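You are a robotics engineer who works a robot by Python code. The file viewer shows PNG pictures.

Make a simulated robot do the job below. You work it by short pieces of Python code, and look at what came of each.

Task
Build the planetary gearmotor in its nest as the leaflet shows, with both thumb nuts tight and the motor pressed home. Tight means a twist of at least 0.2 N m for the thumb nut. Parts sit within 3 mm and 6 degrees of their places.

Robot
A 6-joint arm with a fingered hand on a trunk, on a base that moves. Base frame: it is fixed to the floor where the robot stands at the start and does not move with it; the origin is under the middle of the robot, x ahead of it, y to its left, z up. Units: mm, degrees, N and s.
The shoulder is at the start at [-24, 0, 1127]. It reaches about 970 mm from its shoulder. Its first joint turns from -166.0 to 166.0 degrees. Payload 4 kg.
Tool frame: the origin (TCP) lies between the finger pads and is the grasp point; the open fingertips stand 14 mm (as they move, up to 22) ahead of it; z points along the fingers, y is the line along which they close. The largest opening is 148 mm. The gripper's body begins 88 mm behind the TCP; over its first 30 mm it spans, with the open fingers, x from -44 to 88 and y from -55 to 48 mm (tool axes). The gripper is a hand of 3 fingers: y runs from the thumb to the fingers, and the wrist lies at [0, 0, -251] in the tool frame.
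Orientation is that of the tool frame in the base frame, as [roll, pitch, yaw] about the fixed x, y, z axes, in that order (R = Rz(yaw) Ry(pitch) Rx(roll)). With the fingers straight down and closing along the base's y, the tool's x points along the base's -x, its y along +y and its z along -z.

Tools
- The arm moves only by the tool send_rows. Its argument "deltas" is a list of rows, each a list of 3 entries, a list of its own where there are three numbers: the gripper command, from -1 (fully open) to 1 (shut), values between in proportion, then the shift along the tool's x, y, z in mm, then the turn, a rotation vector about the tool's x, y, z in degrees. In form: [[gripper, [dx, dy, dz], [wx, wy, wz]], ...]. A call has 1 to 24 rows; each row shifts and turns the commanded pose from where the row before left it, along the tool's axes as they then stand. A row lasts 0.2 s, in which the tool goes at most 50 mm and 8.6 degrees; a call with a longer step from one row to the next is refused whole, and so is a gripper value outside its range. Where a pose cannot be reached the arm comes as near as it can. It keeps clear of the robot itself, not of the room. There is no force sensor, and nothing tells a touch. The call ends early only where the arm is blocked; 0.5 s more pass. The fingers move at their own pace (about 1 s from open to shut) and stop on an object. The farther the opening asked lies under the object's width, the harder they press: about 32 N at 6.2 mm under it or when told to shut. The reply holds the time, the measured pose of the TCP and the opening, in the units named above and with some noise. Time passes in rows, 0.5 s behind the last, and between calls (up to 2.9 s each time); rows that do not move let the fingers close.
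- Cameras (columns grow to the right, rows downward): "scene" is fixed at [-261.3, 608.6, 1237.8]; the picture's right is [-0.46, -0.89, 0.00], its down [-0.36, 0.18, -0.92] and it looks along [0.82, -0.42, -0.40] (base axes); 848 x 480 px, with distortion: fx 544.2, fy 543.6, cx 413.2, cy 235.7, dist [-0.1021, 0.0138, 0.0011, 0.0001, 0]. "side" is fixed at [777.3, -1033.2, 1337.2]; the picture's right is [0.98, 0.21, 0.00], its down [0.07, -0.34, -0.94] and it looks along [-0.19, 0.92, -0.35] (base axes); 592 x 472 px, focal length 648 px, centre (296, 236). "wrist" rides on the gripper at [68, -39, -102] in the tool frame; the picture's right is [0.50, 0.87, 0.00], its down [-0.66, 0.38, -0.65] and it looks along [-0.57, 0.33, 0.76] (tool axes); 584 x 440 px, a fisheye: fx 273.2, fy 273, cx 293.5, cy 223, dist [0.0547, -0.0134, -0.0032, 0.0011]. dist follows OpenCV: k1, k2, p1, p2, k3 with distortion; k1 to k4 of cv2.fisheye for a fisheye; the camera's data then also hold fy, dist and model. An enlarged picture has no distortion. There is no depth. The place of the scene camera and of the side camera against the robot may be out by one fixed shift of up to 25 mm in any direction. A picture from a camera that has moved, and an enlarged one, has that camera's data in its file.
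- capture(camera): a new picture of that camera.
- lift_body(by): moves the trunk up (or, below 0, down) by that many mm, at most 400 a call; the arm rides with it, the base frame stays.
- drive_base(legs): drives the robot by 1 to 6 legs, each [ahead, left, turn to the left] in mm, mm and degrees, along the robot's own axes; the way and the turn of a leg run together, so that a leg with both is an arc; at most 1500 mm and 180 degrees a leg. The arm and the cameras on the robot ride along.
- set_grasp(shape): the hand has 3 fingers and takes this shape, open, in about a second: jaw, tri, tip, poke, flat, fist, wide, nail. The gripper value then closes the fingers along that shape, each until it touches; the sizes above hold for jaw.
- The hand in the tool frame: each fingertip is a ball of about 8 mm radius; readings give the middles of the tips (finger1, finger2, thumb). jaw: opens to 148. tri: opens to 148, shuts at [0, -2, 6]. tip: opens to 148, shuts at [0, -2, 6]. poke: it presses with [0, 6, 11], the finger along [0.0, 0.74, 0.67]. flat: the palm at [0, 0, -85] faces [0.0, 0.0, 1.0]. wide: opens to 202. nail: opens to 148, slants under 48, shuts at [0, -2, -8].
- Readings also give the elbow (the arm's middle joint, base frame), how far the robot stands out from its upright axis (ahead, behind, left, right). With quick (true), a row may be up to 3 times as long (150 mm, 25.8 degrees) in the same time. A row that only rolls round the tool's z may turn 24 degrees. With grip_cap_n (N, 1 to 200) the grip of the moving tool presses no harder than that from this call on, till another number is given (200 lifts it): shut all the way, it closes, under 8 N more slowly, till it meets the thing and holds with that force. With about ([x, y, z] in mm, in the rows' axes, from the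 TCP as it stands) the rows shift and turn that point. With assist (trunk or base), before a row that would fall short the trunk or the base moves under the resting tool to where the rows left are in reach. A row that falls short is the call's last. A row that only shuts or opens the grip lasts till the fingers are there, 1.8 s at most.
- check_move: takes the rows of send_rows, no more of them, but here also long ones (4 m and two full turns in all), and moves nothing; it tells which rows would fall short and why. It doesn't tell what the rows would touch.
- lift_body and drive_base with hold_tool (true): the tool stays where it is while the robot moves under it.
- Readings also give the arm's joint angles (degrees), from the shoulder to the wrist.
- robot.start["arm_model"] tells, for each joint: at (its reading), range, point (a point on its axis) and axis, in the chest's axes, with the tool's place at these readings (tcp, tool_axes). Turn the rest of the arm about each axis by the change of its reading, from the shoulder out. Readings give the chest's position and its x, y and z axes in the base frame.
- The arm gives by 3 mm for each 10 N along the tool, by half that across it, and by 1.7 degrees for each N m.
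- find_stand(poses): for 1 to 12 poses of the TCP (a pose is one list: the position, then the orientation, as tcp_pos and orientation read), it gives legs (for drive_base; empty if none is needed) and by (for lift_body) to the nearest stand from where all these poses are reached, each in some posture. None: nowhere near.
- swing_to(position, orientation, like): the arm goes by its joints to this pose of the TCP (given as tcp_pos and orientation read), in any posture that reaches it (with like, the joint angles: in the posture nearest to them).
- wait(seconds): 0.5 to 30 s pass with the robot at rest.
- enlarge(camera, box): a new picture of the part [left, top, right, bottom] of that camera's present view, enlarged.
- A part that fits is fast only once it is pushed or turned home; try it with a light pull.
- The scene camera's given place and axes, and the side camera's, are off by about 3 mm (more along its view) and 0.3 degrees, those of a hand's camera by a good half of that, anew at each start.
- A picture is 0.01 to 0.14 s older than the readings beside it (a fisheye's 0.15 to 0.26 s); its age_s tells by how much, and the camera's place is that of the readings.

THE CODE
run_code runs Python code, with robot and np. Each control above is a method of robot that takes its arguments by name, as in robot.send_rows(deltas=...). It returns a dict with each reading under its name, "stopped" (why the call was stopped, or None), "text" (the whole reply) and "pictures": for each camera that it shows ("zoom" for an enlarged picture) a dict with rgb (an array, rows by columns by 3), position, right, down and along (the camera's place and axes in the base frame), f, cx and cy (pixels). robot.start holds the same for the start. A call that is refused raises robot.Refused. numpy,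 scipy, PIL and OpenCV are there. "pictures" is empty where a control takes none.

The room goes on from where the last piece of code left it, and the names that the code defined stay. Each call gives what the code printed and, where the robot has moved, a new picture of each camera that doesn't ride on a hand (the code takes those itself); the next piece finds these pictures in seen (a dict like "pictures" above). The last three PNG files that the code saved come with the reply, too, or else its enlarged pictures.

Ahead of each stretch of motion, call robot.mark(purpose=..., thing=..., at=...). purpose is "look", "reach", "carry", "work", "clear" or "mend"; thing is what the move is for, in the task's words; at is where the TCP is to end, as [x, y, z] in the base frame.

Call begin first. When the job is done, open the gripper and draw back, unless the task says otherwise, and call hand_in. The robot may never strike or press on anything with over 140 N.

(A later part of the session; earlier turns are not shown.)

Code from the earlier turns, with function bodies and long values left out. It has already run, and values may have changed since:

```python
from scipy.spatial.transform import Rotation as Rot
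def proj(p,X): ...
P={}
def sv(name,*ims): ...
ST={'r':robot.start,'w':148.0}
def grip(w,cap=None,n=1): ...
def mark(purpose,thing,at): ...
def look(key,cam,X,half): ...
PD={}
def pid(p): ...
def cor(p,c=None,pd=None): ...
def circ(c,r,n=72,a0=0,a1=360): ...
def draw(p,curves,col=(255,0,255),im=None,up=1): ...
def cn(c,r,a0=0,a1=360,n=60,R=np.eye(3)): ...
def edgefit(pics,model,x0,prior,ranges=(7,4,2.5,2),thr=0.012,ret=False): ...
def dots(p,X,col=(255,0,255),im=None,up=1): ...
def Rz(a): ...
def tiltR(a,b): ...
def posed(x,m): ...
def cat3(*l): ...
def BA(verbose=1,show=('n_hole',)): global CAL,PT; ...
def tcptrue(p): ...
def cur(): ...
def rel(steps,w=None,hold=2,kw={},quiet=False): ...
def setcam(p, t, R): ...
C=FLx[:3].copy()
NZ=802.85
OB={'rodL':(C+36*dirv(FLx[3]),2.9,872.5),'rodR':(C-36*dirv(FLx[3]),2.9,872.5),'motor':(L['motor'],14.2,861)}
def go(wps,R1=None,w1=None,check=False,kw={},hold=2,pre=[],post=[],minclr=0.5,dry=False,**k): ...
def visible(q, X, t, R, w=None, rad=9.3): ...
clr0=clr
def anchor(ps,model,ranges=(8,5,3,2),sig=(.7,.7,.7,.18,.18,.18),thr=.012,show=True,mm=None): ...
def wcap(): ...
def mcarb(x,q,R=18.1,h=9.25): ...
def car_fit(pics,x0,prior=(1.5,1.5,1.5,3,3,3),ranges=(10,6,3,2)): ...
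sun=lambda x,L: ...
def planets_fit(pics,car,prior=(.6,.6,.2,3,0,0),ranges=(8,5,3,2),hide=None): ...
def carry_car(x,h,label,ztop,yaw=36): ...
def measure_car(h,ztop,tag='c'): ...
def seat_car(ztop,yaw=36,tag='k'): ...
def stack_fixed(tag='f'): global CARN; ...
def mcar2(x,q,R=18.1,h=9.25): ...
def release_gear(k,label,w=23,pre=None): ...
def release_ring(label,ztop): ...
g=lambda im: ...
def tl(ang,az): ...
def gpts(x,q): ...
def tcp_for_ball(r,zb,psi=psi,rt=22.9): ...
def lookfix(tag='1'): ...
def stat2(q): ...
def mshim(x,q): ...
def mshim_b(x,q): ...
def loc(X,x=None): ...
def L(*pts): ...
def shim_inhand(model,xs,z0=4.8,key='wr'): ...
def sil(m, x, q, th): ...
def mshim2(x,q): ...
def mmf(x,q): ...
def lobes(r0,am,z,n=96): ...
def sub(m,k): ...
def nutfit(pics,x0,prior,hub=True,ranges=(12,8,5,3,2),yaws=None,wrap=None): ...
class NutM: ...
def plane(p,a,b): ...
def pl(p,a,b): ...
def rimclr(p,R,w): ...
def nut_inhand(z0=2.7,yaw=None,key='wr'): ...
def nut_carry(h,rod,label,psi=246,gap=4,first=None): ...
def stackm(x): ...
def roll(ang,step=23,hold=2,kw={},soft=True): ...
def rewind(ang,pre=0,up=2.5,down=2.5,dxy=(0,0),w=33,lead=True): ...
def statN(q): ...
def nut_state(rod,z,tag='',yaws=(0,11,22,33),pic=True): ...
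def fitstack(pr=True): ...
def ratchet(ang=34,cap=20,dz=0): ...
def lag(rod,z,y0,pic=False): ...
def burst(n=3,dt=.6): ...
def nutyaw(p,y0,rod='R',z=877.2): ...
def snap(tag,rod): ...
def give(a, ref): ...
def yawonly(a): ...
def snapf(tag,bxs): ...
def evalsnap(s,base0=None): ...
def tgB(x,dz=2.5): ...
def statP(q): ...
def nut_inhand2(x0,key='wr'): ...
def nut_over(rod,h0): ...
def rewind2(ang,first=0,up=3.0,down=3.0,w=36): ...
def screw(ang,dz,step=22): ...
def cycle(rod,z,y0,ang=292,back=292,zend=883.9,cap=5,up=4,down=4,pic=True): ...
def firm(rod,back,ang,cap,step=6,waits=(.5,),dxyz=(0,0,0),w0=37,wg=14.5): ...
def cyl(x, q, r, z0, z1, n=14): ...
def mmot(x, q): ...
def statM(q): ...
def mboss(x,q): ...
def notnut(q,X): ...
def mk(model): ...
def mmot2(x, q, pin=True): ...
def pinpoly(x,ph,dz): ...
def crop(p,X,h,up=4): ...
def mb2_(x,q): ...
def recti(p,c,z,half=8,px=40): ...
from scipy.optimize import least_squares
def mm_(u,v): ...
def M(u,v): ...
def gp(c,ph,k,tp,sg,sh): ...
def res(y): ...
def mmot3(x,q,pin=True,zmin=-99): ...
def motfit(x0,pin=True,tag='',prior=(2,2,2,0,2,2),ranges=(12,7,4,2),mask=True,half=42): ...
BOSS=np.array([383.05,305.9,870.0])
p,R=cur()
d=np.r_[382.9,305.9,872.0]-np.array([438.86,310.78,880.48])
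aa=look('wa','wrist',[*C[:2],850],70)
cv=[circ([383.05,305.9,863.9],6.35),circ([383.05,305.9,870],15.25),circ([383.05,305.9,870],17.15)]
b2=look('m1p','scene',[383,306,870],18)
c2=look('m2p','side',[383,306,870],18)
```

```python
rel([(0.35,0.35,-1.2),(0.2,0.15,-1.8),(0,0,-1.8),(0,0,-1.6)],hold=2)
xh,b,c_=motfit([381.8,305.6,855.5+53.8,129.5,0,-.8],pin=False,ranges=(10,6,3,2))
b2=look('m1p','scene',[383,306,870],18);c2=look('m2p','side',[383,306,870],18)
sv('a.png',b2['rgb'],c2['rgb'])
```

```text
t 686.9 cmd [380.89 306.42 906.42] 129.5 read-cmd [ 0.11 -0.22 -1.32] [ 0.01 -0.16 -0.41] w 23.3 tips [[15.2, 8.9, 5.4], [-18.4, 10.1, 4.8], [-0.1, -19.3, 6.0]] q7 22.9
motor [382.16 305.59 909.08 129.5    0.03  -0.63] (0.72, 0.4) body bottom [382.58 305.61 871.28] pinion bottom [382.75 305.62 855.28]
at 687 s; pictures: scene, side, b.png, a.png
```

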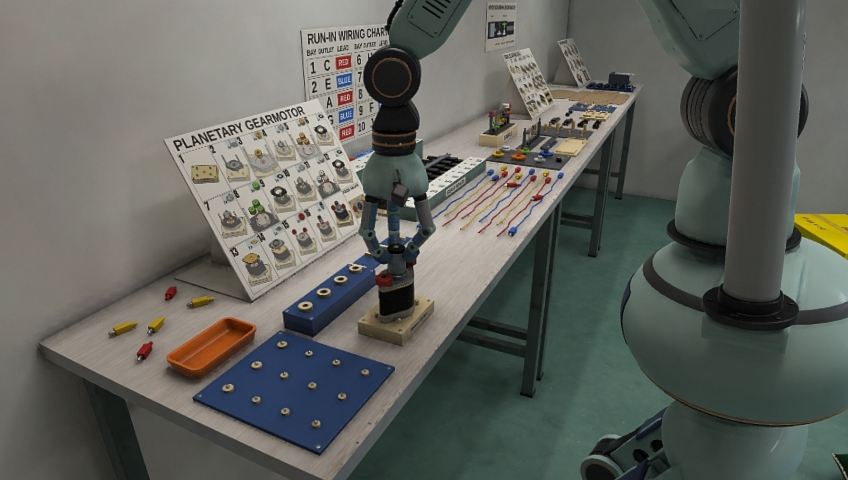

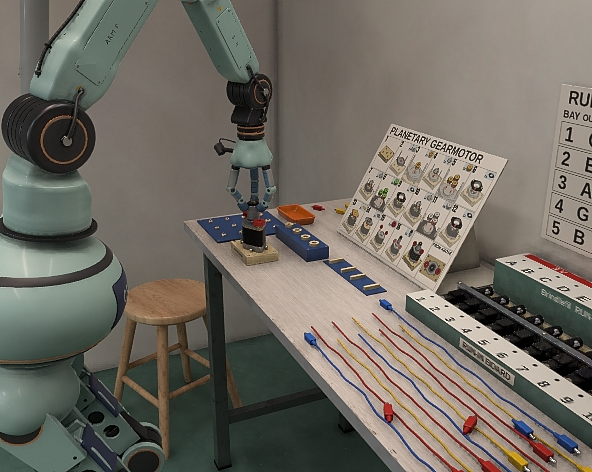

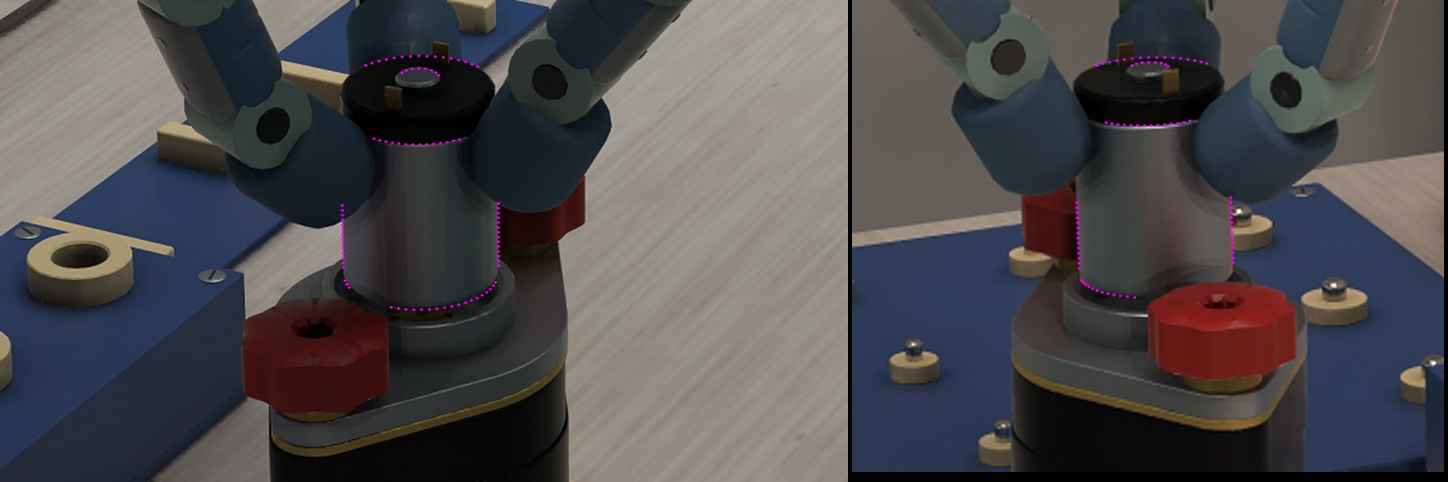

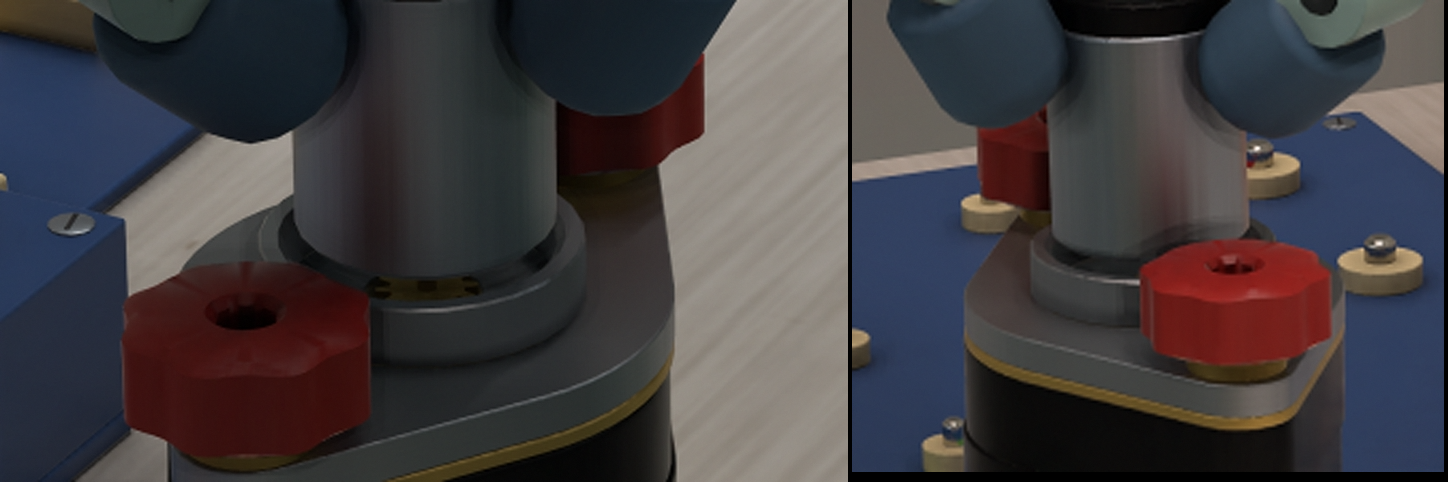

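```python
mark('work','motor',[383,305.9,897.7])
rel([(0.25,0.2,-1.0,-1),(0.1,0.1,-1.5,-1.5),(0,0,-1.7,-1.2),(0,0,-1.7,-.6),(0,0,-1.5)],hold=2)
def mtop(x,q):
    m,az=cyl(x,q,13.95,-29,-23,n=12)
    return posed(x,cat3(m,cn([0,0,-.25],13.7,az+125,az+235,n=20),cn([0,0,-4.5],13.95,az-35,az+35,n=20),cn([0,0,2.0],3.5,az+100,az+260,n=8)))
def topfit(x0,ranges=(14,8,4,2),prior=(1,1,3,0,1,1),model=None):
    b=look('ms','scene',[383,306,880],42);c_=look('md','side',[383,306,880],42);mm=mk(model or mtop)
    x,s=edgefit([b,c_],mm,x0,prior,ranges=ranges);print('motor top',x,s,'body bottom',x[:3]-37.8*tiltR(x[4],x[5])[:,2])
    sv('b.png',dots(b,mm(x,cor(b))[0]),dots(c_,mm(x,cor(c_))[0]));return x
xt=topfit([382.7,305.8,902.5,125,0,-.4])
b2=look('m1p','scene',[383,306,870],18);c2=look('m2p','side',[383,306,870],18)
sv('a.png',b2['rgb'],c2['rgb'])
```

```text
t 688.4 cmd [381.24 306.72 899.02] 125.2 read-cmd [ 0.26  0.48 -0.62] [-0.06 -0.08 -0.11] w 23.3 tips [[15.4, 9.2, 6.2], [-18.4, 10.1, 4.8], [-0.1, -19.3, 6.0]] q7 26.9
motor top [383.09 305.63 901.9  125.    -0.1   -0.39] (0.76, 0.43) body bottom [383.35 305.57 864.1 ]
at 688 s; pictures: scene, side, b.png, a.png
```

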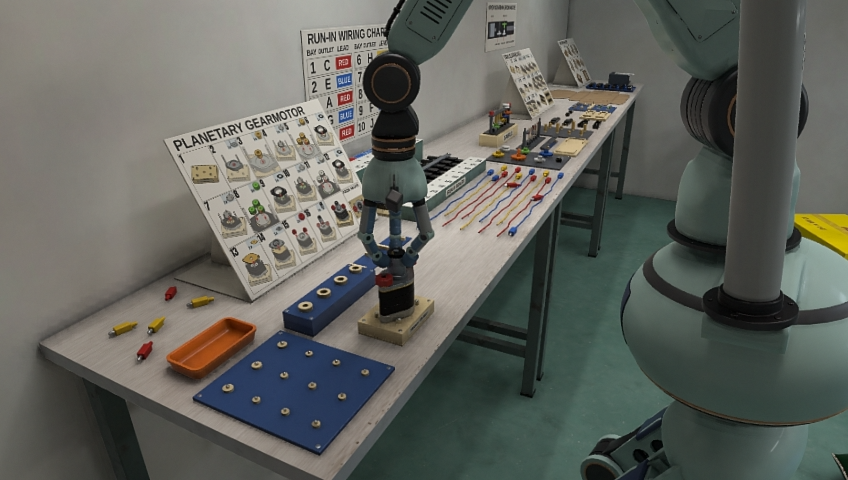

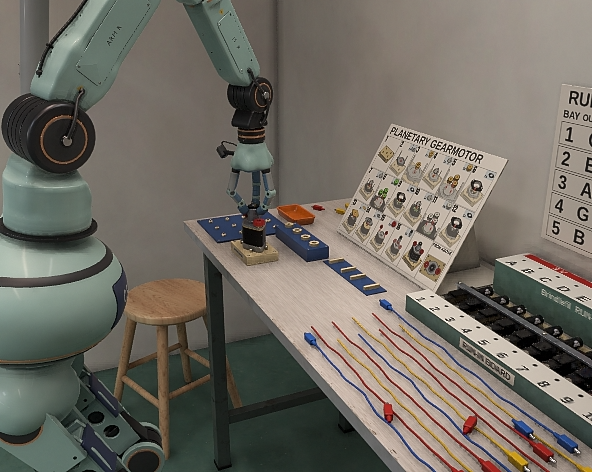

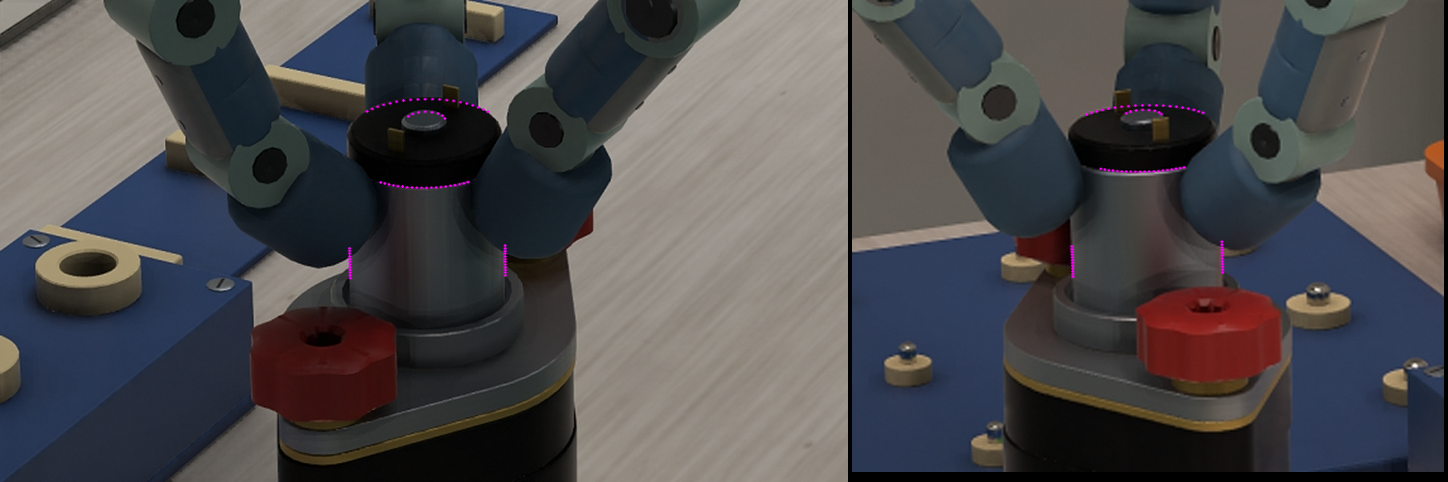

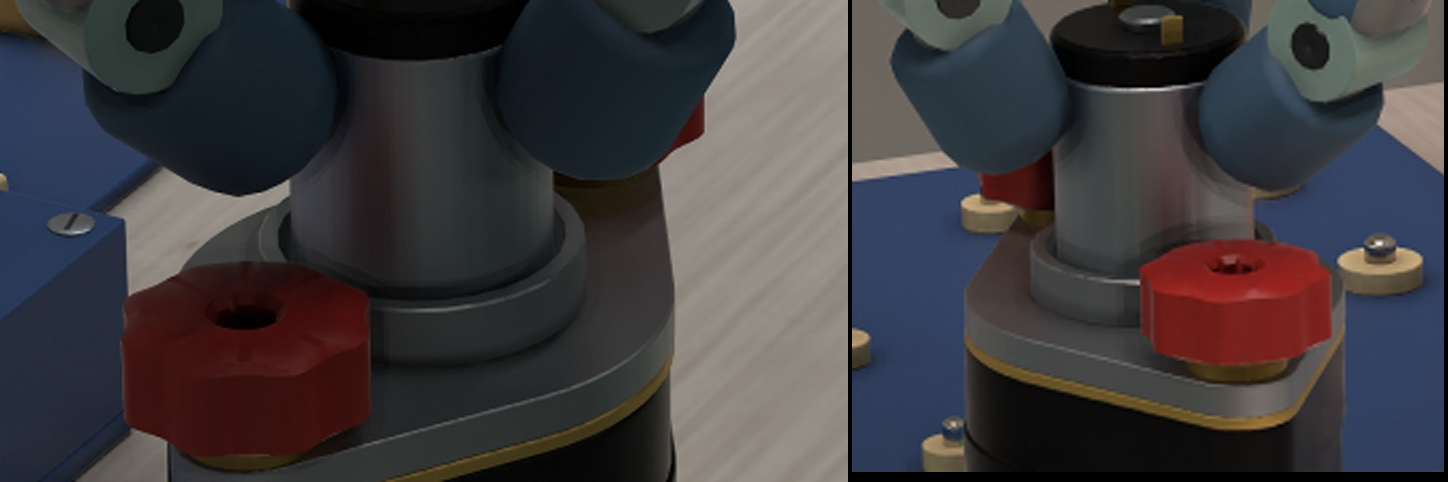

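```python
mark('work','motor',[383,305.9,897.7])
rel([(0,0,-1.5),(0,0,-2)],hold=0)
rel([(0,0,-1.5),(0,0,-1.5),(0,0,-1.5),(0,0,-1.5)],hold=2,kw={'grip_cap_n':22})
xt=topfit([383,305.7,901.5,125,0,-.3],ranges=(10,6,3,2))
wcap();aa=look('wa','wrist',[*C[:2],850],75);t,R=anchor(aa,statN,ranges=(16,10,6,3,2),sig=(1,1,4,.3,.3,.3));print(t)
sv('a.png',dots(aa,statN(cor(aa))[0]))
```

```text
t 689.0 cmd [381.24 306.72 895.52] 125.2 read-cmd [2.76 0.18 1.48] [-0.   -0.16 -0.11] w 23.4 tips [[14.7, 9.1, 4.9], [-18.4, 10.1, 4.8], [-0.1, -19.3, 6.0]] q7 27.0
t 690.3 cmd [381.24 306.72 889.52] 125.2 read-cmd [0.86 1.18 4.18] [ 0.28 -0.21 -0.21] w 25.5 tips [[15.8, 8.7, 5.1], [-17.1, 9.7, 4.9], [-0.5, -18.4, 5.0]] q7 27.0
motor top [383.04 305.83 900.8  125.     0.09   0.2 ] (0.78, 0.43) body bottom [382.91 305.89 863.  ]
anchor: n 275 in 0.64 true-cmd [ 2.65 -1.43  3.27] [ 0.12 -0.23 -0.23]
[383.89 305.29 892.79]
at 690 s; pictures: scene, side, b.png, a.png
```

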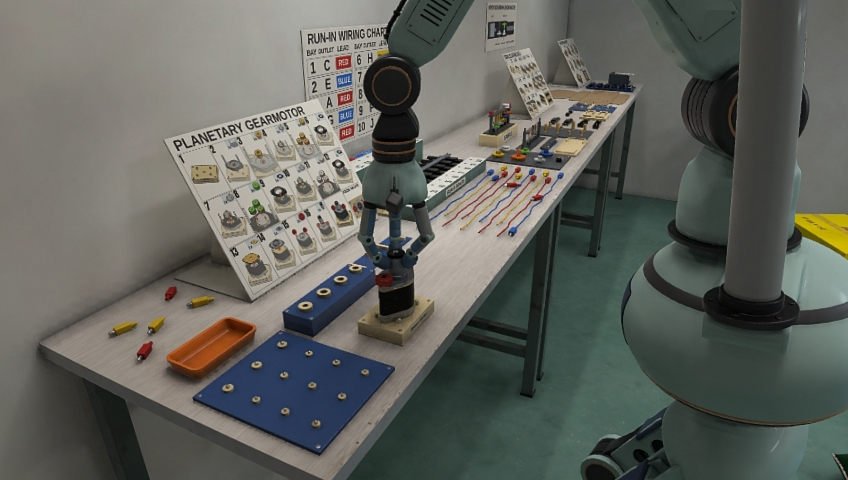

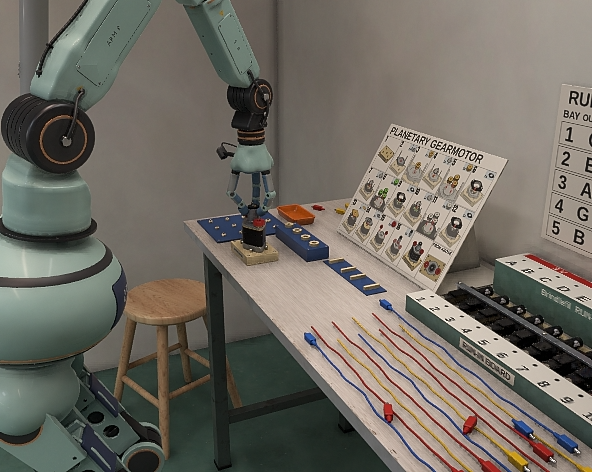

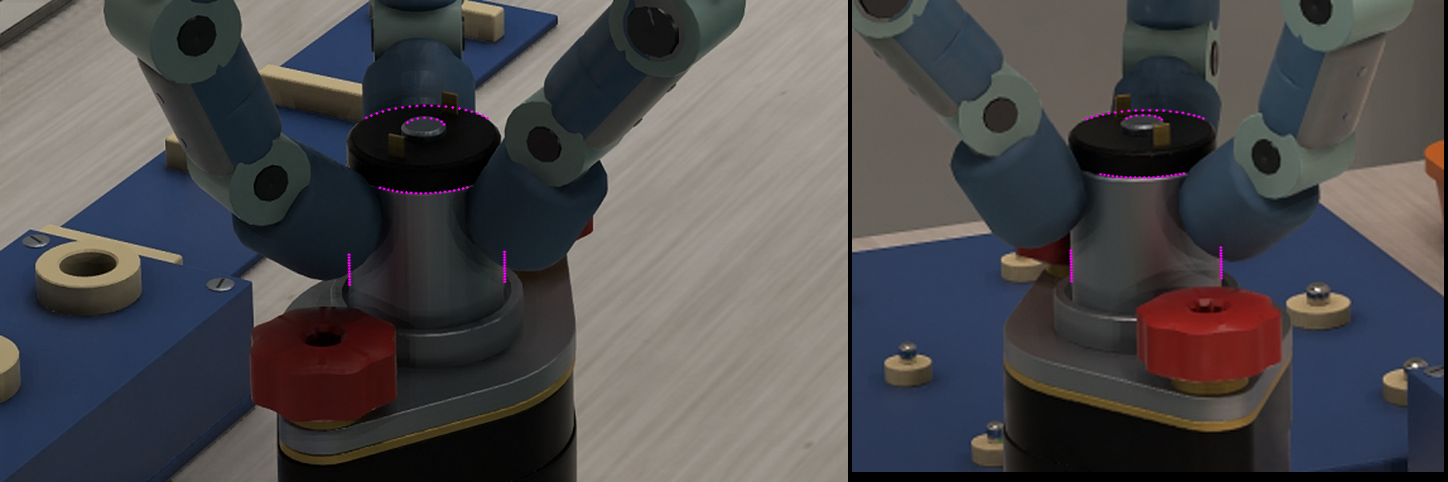

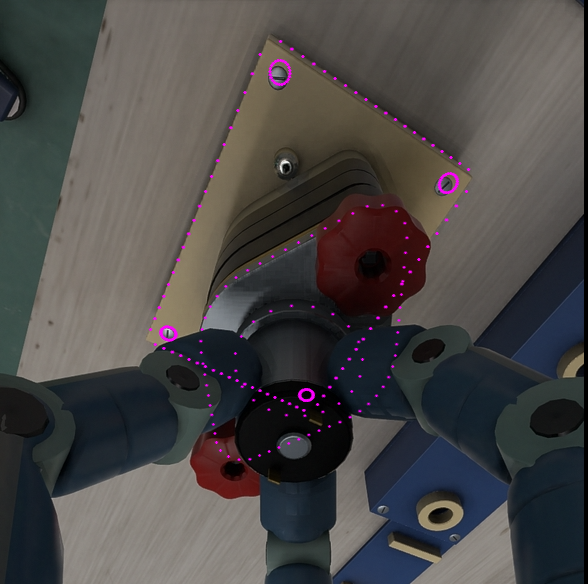

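```python
def statV(q):
    m=statN(q);t,R=ST['true'];ok=visible(q,m[0],t,R,rad=11)
    D=q['position']-m[0];D/=np.linalg.norm(D,axis=1,keepdims=True)
    for s in np.linspace(1,110,56):
        Y=m[0]+s*D;r=np.linalg.norm(Y[:,:2]-BOSS[:2],axis=1);ok&=~((r<15)&(Y[:,2]<903)&(Y[:,2]>870.5));ok&=~((r<28)&(Y[:,2]<862)&(Y[:,2]>803))
    return sub(m,ok&notnut(q,m[0]))
ST['true']=(np.array([383,305.9,895.5]),cur()[1])
setcam(aa,*ST['true'])
mV=statV(cor(aa))
t,R=anchor(aa,lambda q:mV,ranges=(10,6,3,2),sig=(1,1,3,.3,.3,.3));print(t)
sv('a.png',dots(aa,mV[0]))
```

```text
anchor: n 168 in 0.79 true-cmd [ 3.28 -1.62  1.76] [ 0.22  0.17 -0.09]
[384.52 305.1  891.28]
at 690 s; pictures: a.png
```

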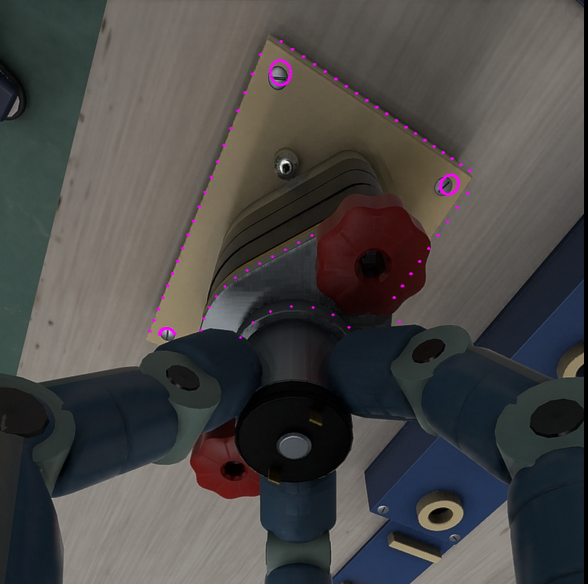

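```python
def solve(pts):
    key=pid(aa);e0=np.zeros(6)
    def f(e): return np.r_[np.concatenate([proj(cor(aa,None,{key:e}),X)[0]-uv for X,uv in pts]),e[3:]/.3,e[:3]/10]
    s=least_squares(f,e0);PD[key]=s.x;print(s.fun.round(1));return tcptrue(aa)
print({k:(PT['n_s'+k],proj(cor(aa),PT['n_s'+k])) for k in 'ABCD'})
S={k:np.r_[PT['n_s'+k][:2],NZ+.3] for k in 'ABCD'}
obs=[(278,77),(445,184),(168,334)]
pts=[(min(S.values(),key=lambda X:np.linalg.norm(proj(cor(aa),X)[0]-o)),np.array(o,float)) for o in obs]+[(np.array([383.04,305.83,902.8]),np.array([293.5,446.5]))]
t,R=solve(pts);print(t,t-cur()[0],np.degrees(Rot.from_matrix(R@cur()[1].T).as_rotvec()))
t,R=anchor(aa,lambda q:mV,ranges=(3,2),sig=(1,1,1,.3,.3,.3));print(t)
sv('a.png',dots(aa,mV[0],up=2))
```

```text
{'A': (array([434.65, 285.89, 803.07]), array([[305.79, 397.28]])), 'B': (array([384.91, 249.3 , 803.16]), array([[166.9 , 334.94]])), 'C': (array([328.5 , 326.49, 803.03]), array([[280.02,  72.43]])), 'D': (array([378.47, 363.01, 802.98]), array([[449.03, 184.21]]))}
[-0.3 -0.7 -0.1  1.   0.1  0.   0.2 -0.2  0.3  0.6 -0.2  0.1 -0.1  0. ]
[383.15 306.33 894.41] [ 1.91 -0.39  4.89] [ 0.03 -0.17 -0.36]
anchor: n 227 in 0.82 true-cmd [ 1.67 -0.21  4.63] [ 0.15 -0.25 -0.16]
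[382.9  306.51 894.15]
at 690 s; pictures: a.png
```

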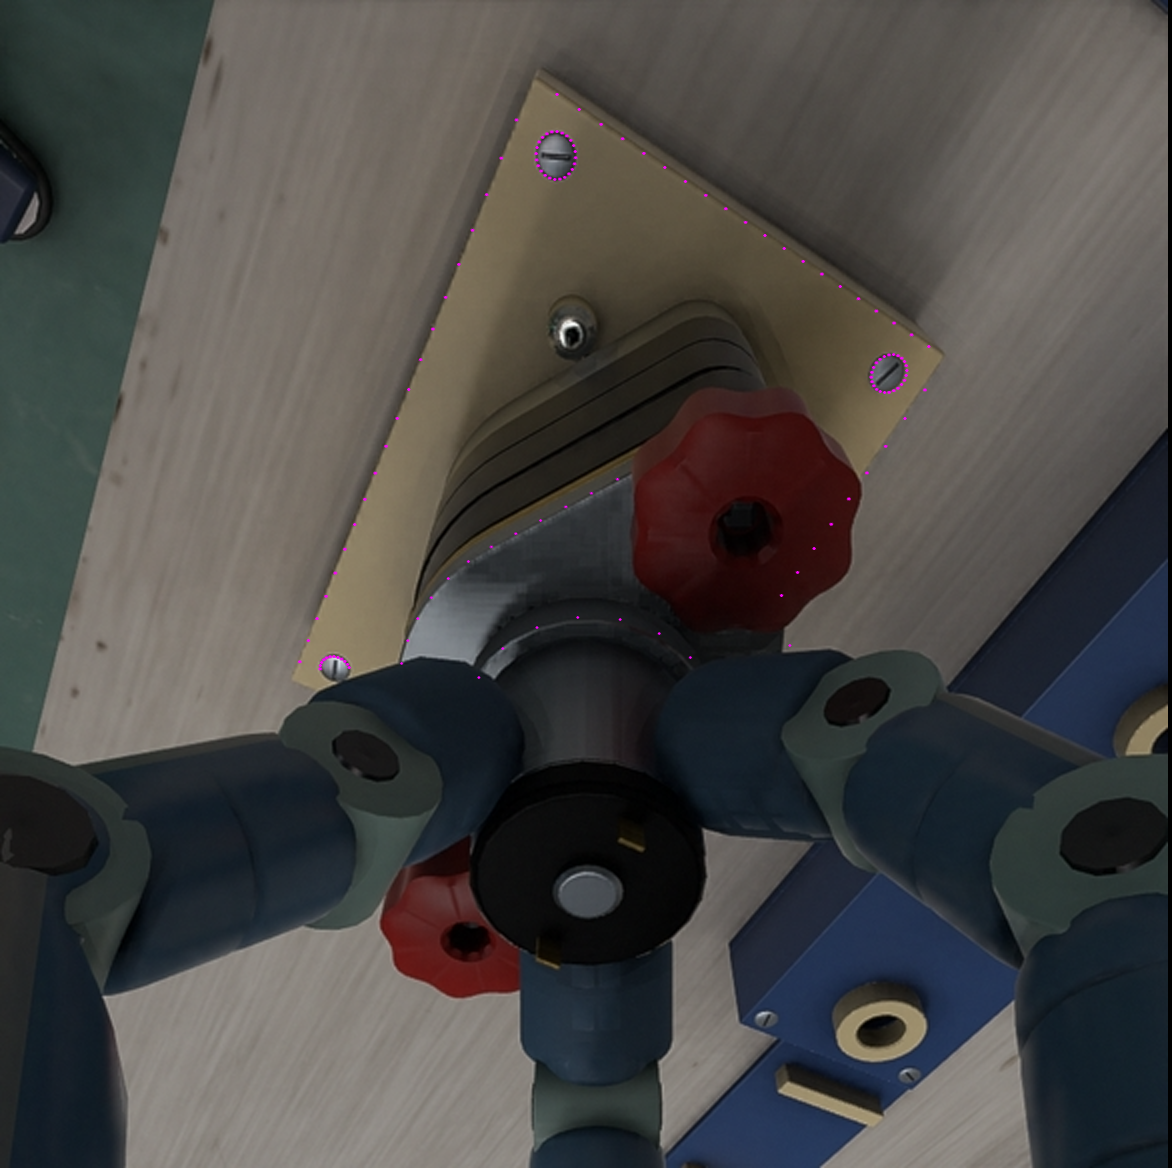

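```python
rel([(0,0,-1.5),(0,0,-2),(0,0,-1.5)],hold=2)
xt2=topfit([383,305.8,900.7,125,0,0],ranges=(8,5,3,2))
wcap();aa=look('wa','wrist',[*C[:2],850],75);setcam(aa,np.array([383,306.3,892.5]),cur()[1])
sv('a.png',dots(aa,mV[0]))
```

```text
t 691.4 cmd [381.24 306.72 884.52] 125.2 read-cmd [0.76 1.58 9.88] [ 0.11 -0.32 -0.31] w 26.0 tips [[15.8, 8.7, 5.1], [-17.1, 9.7, 4.9], [-0.3, -18.1, 5.9]] q7 27.2
motor top [383.09 305.83 900.79 125.     0.09   0.17] (0.76, 0.33) body bottom [382.98 305.89 862.99]
at 691 s; pictures: scene, side, b.png, a.png
```

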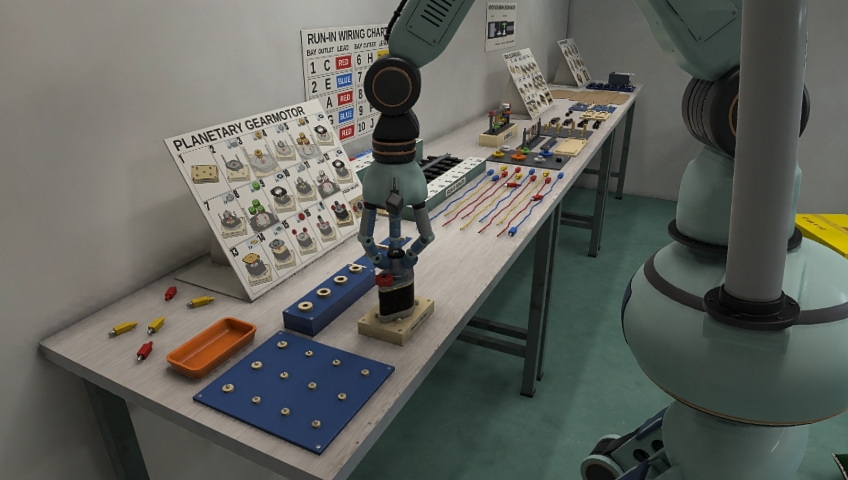

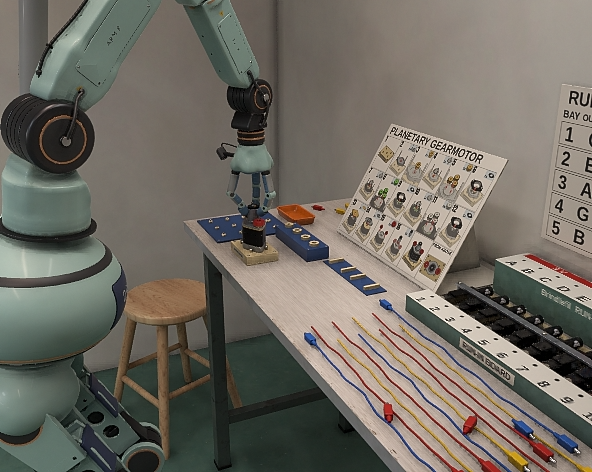

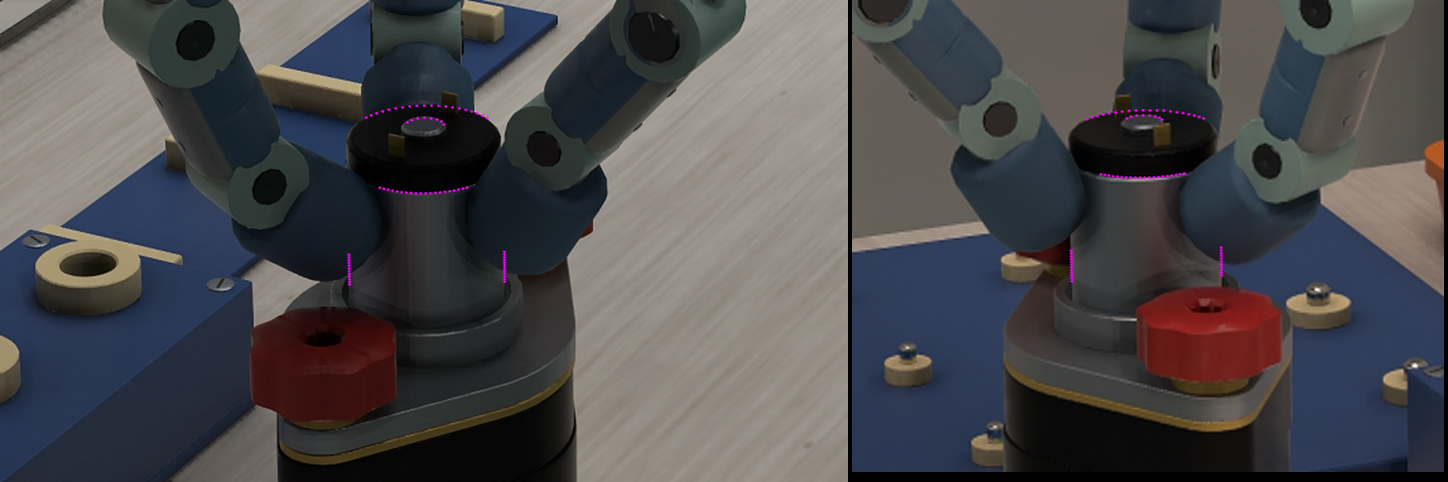

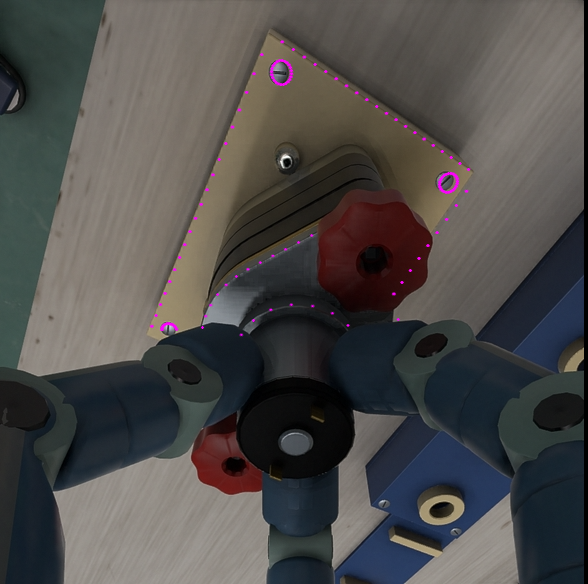

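```python
P['pre_s']=look('ps','scene',[*C[:2],850],66);P['pre_d']=look('pd','side',[*C[:2],850],70)
mark('work','motor',[383,305.9,898.5])
rel([(0,0,2.5),(0,0,4),(0,0,4),(0,0,2.5),(0,0,1.3),(0,0,.9)],hold=2)
xt3=topfit([383,305.8,901.8,125,0,0],ranges=(12,7,3,2))
b=look('qs','scene',[*C[:2],850],66);c_=look('qd','side',[*C[:2],850],70)
sv('a.png',P['ps']['rgb'][:,200:650],b['rgb'][:,200:650]);sv('c.png',P['pd']['rgb'],c_['rgb'])
```

```text
t 693.1 cmd [381.24 306.72 899.72] 125.2 read-cmd [ 0.86 -0.02 -2.02] [ 0.05  0.12 -0.01] w 24.3 tips [[14.9, 9.0, 4.7], [-16.8, 10.2, 4.6], [0.3, -18.7, 5.6]] q7 27.0
motor top [383.22 305.78 902.03 125.     0.29   0.34] (0.81, 0.32) body bottom [383.   305.98 864.23]
at 693 s; pictures: scene, side, b.png, a.png, c.png
```

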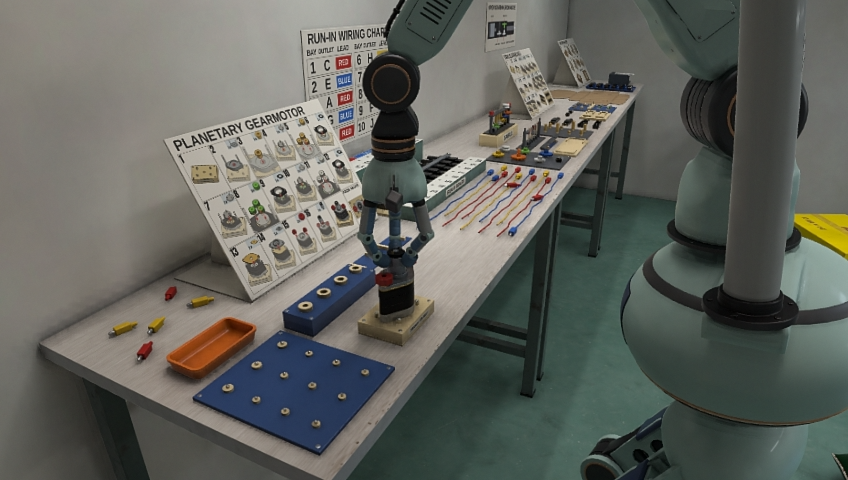

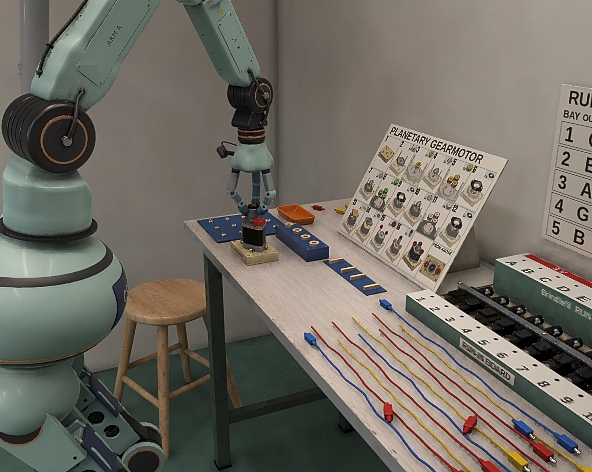

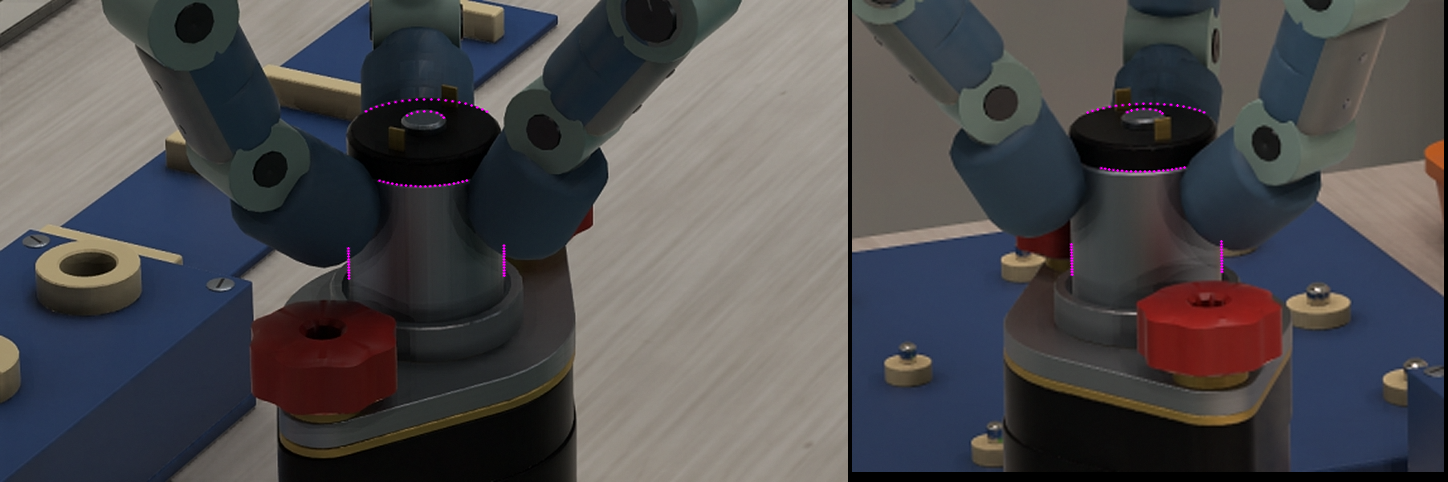

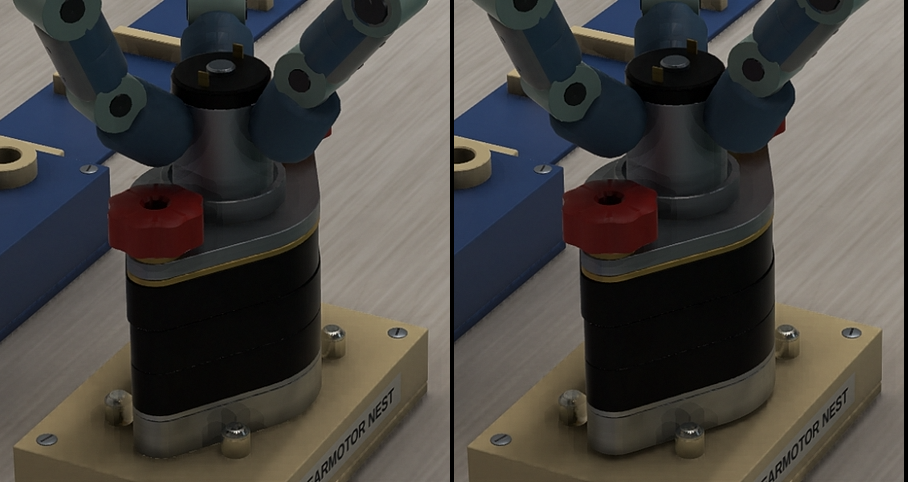

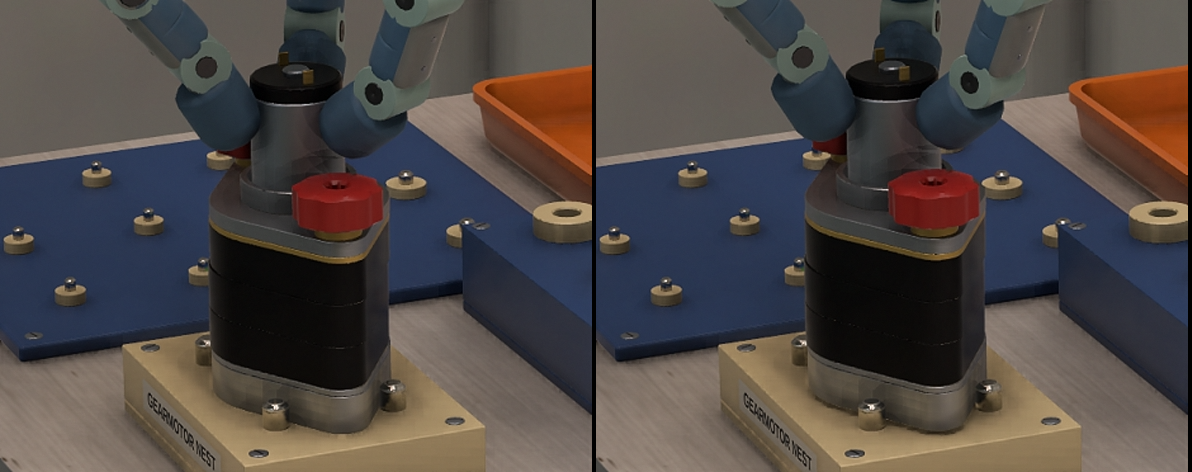

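```python
print({w:{k:round(v,1) for k,v in clr0(np.array([383,306.2,895.3]),cur()[1],w,{k:OB[k] for k in('nutR','nutL','boss')}).items()} for w in(28,36,42)})
rel([(0,0,-1.3),(0,0,-1.4),(0,0,-1.0)],hold=2)
xt4=topfit([383,305.8,900.9,125,0,0],ranges=(8,5,3,2))
assert abs(xt4[2]-900.8)<.3
mark('clear','motor',[381.2,306.7,990])
grip(42);ST['held']=0
xt5=topfit([383,305.8,900.9,125,0,0],ranges=(8,5,3,2))
```

```text
{28: {'nutR': np.float64(4.7), 'nutL': np.float64(4.7), 'boss': np.float64(11.2)}, 36: {'nutR': np.float64(4.1), 'nutL': np.float64(4.0), 'boss': np.float64(12.4)}, 42: {'nutR': np.float64(3.9), 'nutL': np.float64(3.8), 'boss': np.float64(13.8)}}
t 694.2 cmd [381.24 306.72 896.02] 125.2 read-cmd [0.66 0.68 1.18] [ 0.05  0.12 -0.01] w 24.3 tips [[14.9, 9.0, 4.7], [-16.8, 10.2, 4.6], [-0.3, -18.4, 4.7]] q7 27.2
motor top [383.01 305.94 900.81 125.     0.22   0.17] (0.82, 0.3) body bottom [382.89 306.08 863.01]
t 695.3 cmd [381.24 306.72 896.02] 125.2 read-cmd [0.06 0.48 0.18] [ 0.1   0.04 -0.01] w 43.8 tips [[25.5, 14.7, 6.2], [-25.5, 15.3, 5.1], [-0.1, -28.5, 6.2]] q7 27.1
motor top [383.03 305.94 900.8  125.     0.25   0.26] (0.88, 0.26) body bottom [382.86 306.11 863.01]
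at 695 s; pictures: scene, side, b.png
```

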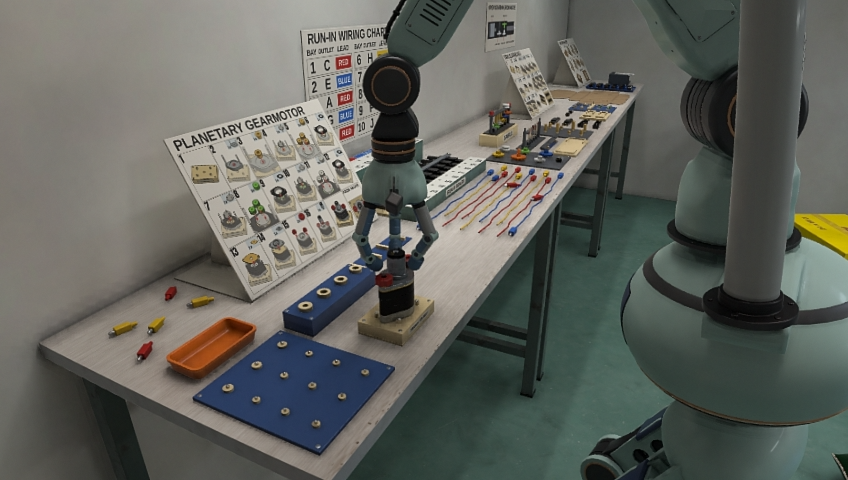

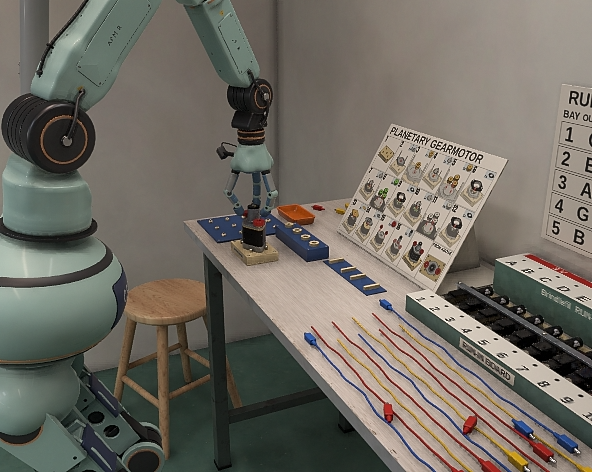

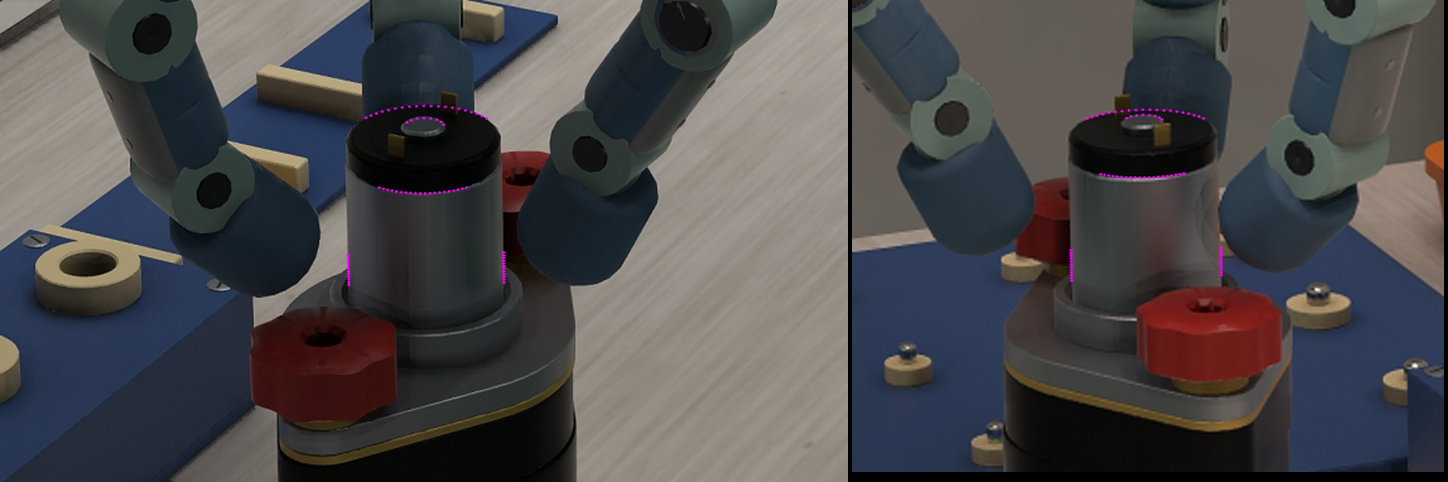

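```python
OB['motor']=(xt5[:3].copy(),14.0,905)
p,R=cur();end=p+[-35,-20,125]
mark('clear','motor',end)
go([p+[0,0,70],end],R,90,rad=[30],ws=(25,0),vslow=((15,12),(0,50)),v=35,acc=10,check=True,kw={'grip_cap_n':200})
ST['true']=cur();xl,b,c_,mb=fitstack()
xt6=topfit([383,305.8,900.9,125,0,0],ranges=(8,5,3,2))
b=look('fs','scene',[*C[:2],850],66);c_=look('fd','side',[*C[:2],850],70)
wcap();aw=look('fw','wrist',[*C[:2],860],70)
sv('a.png',b['rgb'],c_['rgb']);sv('c.png',aw['rgb'])
```

```text
clearance {'nutR': 5.8, 'nutL': 5.2, 'motor': 3.7}
10 rows; t 697.4 cmd [ 346.24  286.72 1021.02] 125.2 read-cmd [ 1.46  1.38 -1.32] [ 0.1   0.04 -0.01] w 88.8 tips [[46.1, 26.6, 4.7], [-46.0, 25.5, 5.9], [0.0, -52.7, 6.1]] q7 28.5
base flange [382.21 306.13 816.89 124.54   0.04  -0.06] (0.85, 0.27)
motor top [383.03 305.91 900.84 125.     0.3    0.22] (0.92, 0.25) body bottom [382.89 306.11 863.04]
at 697 s; pictures: scene, side, b.png, a.png, c.png
```

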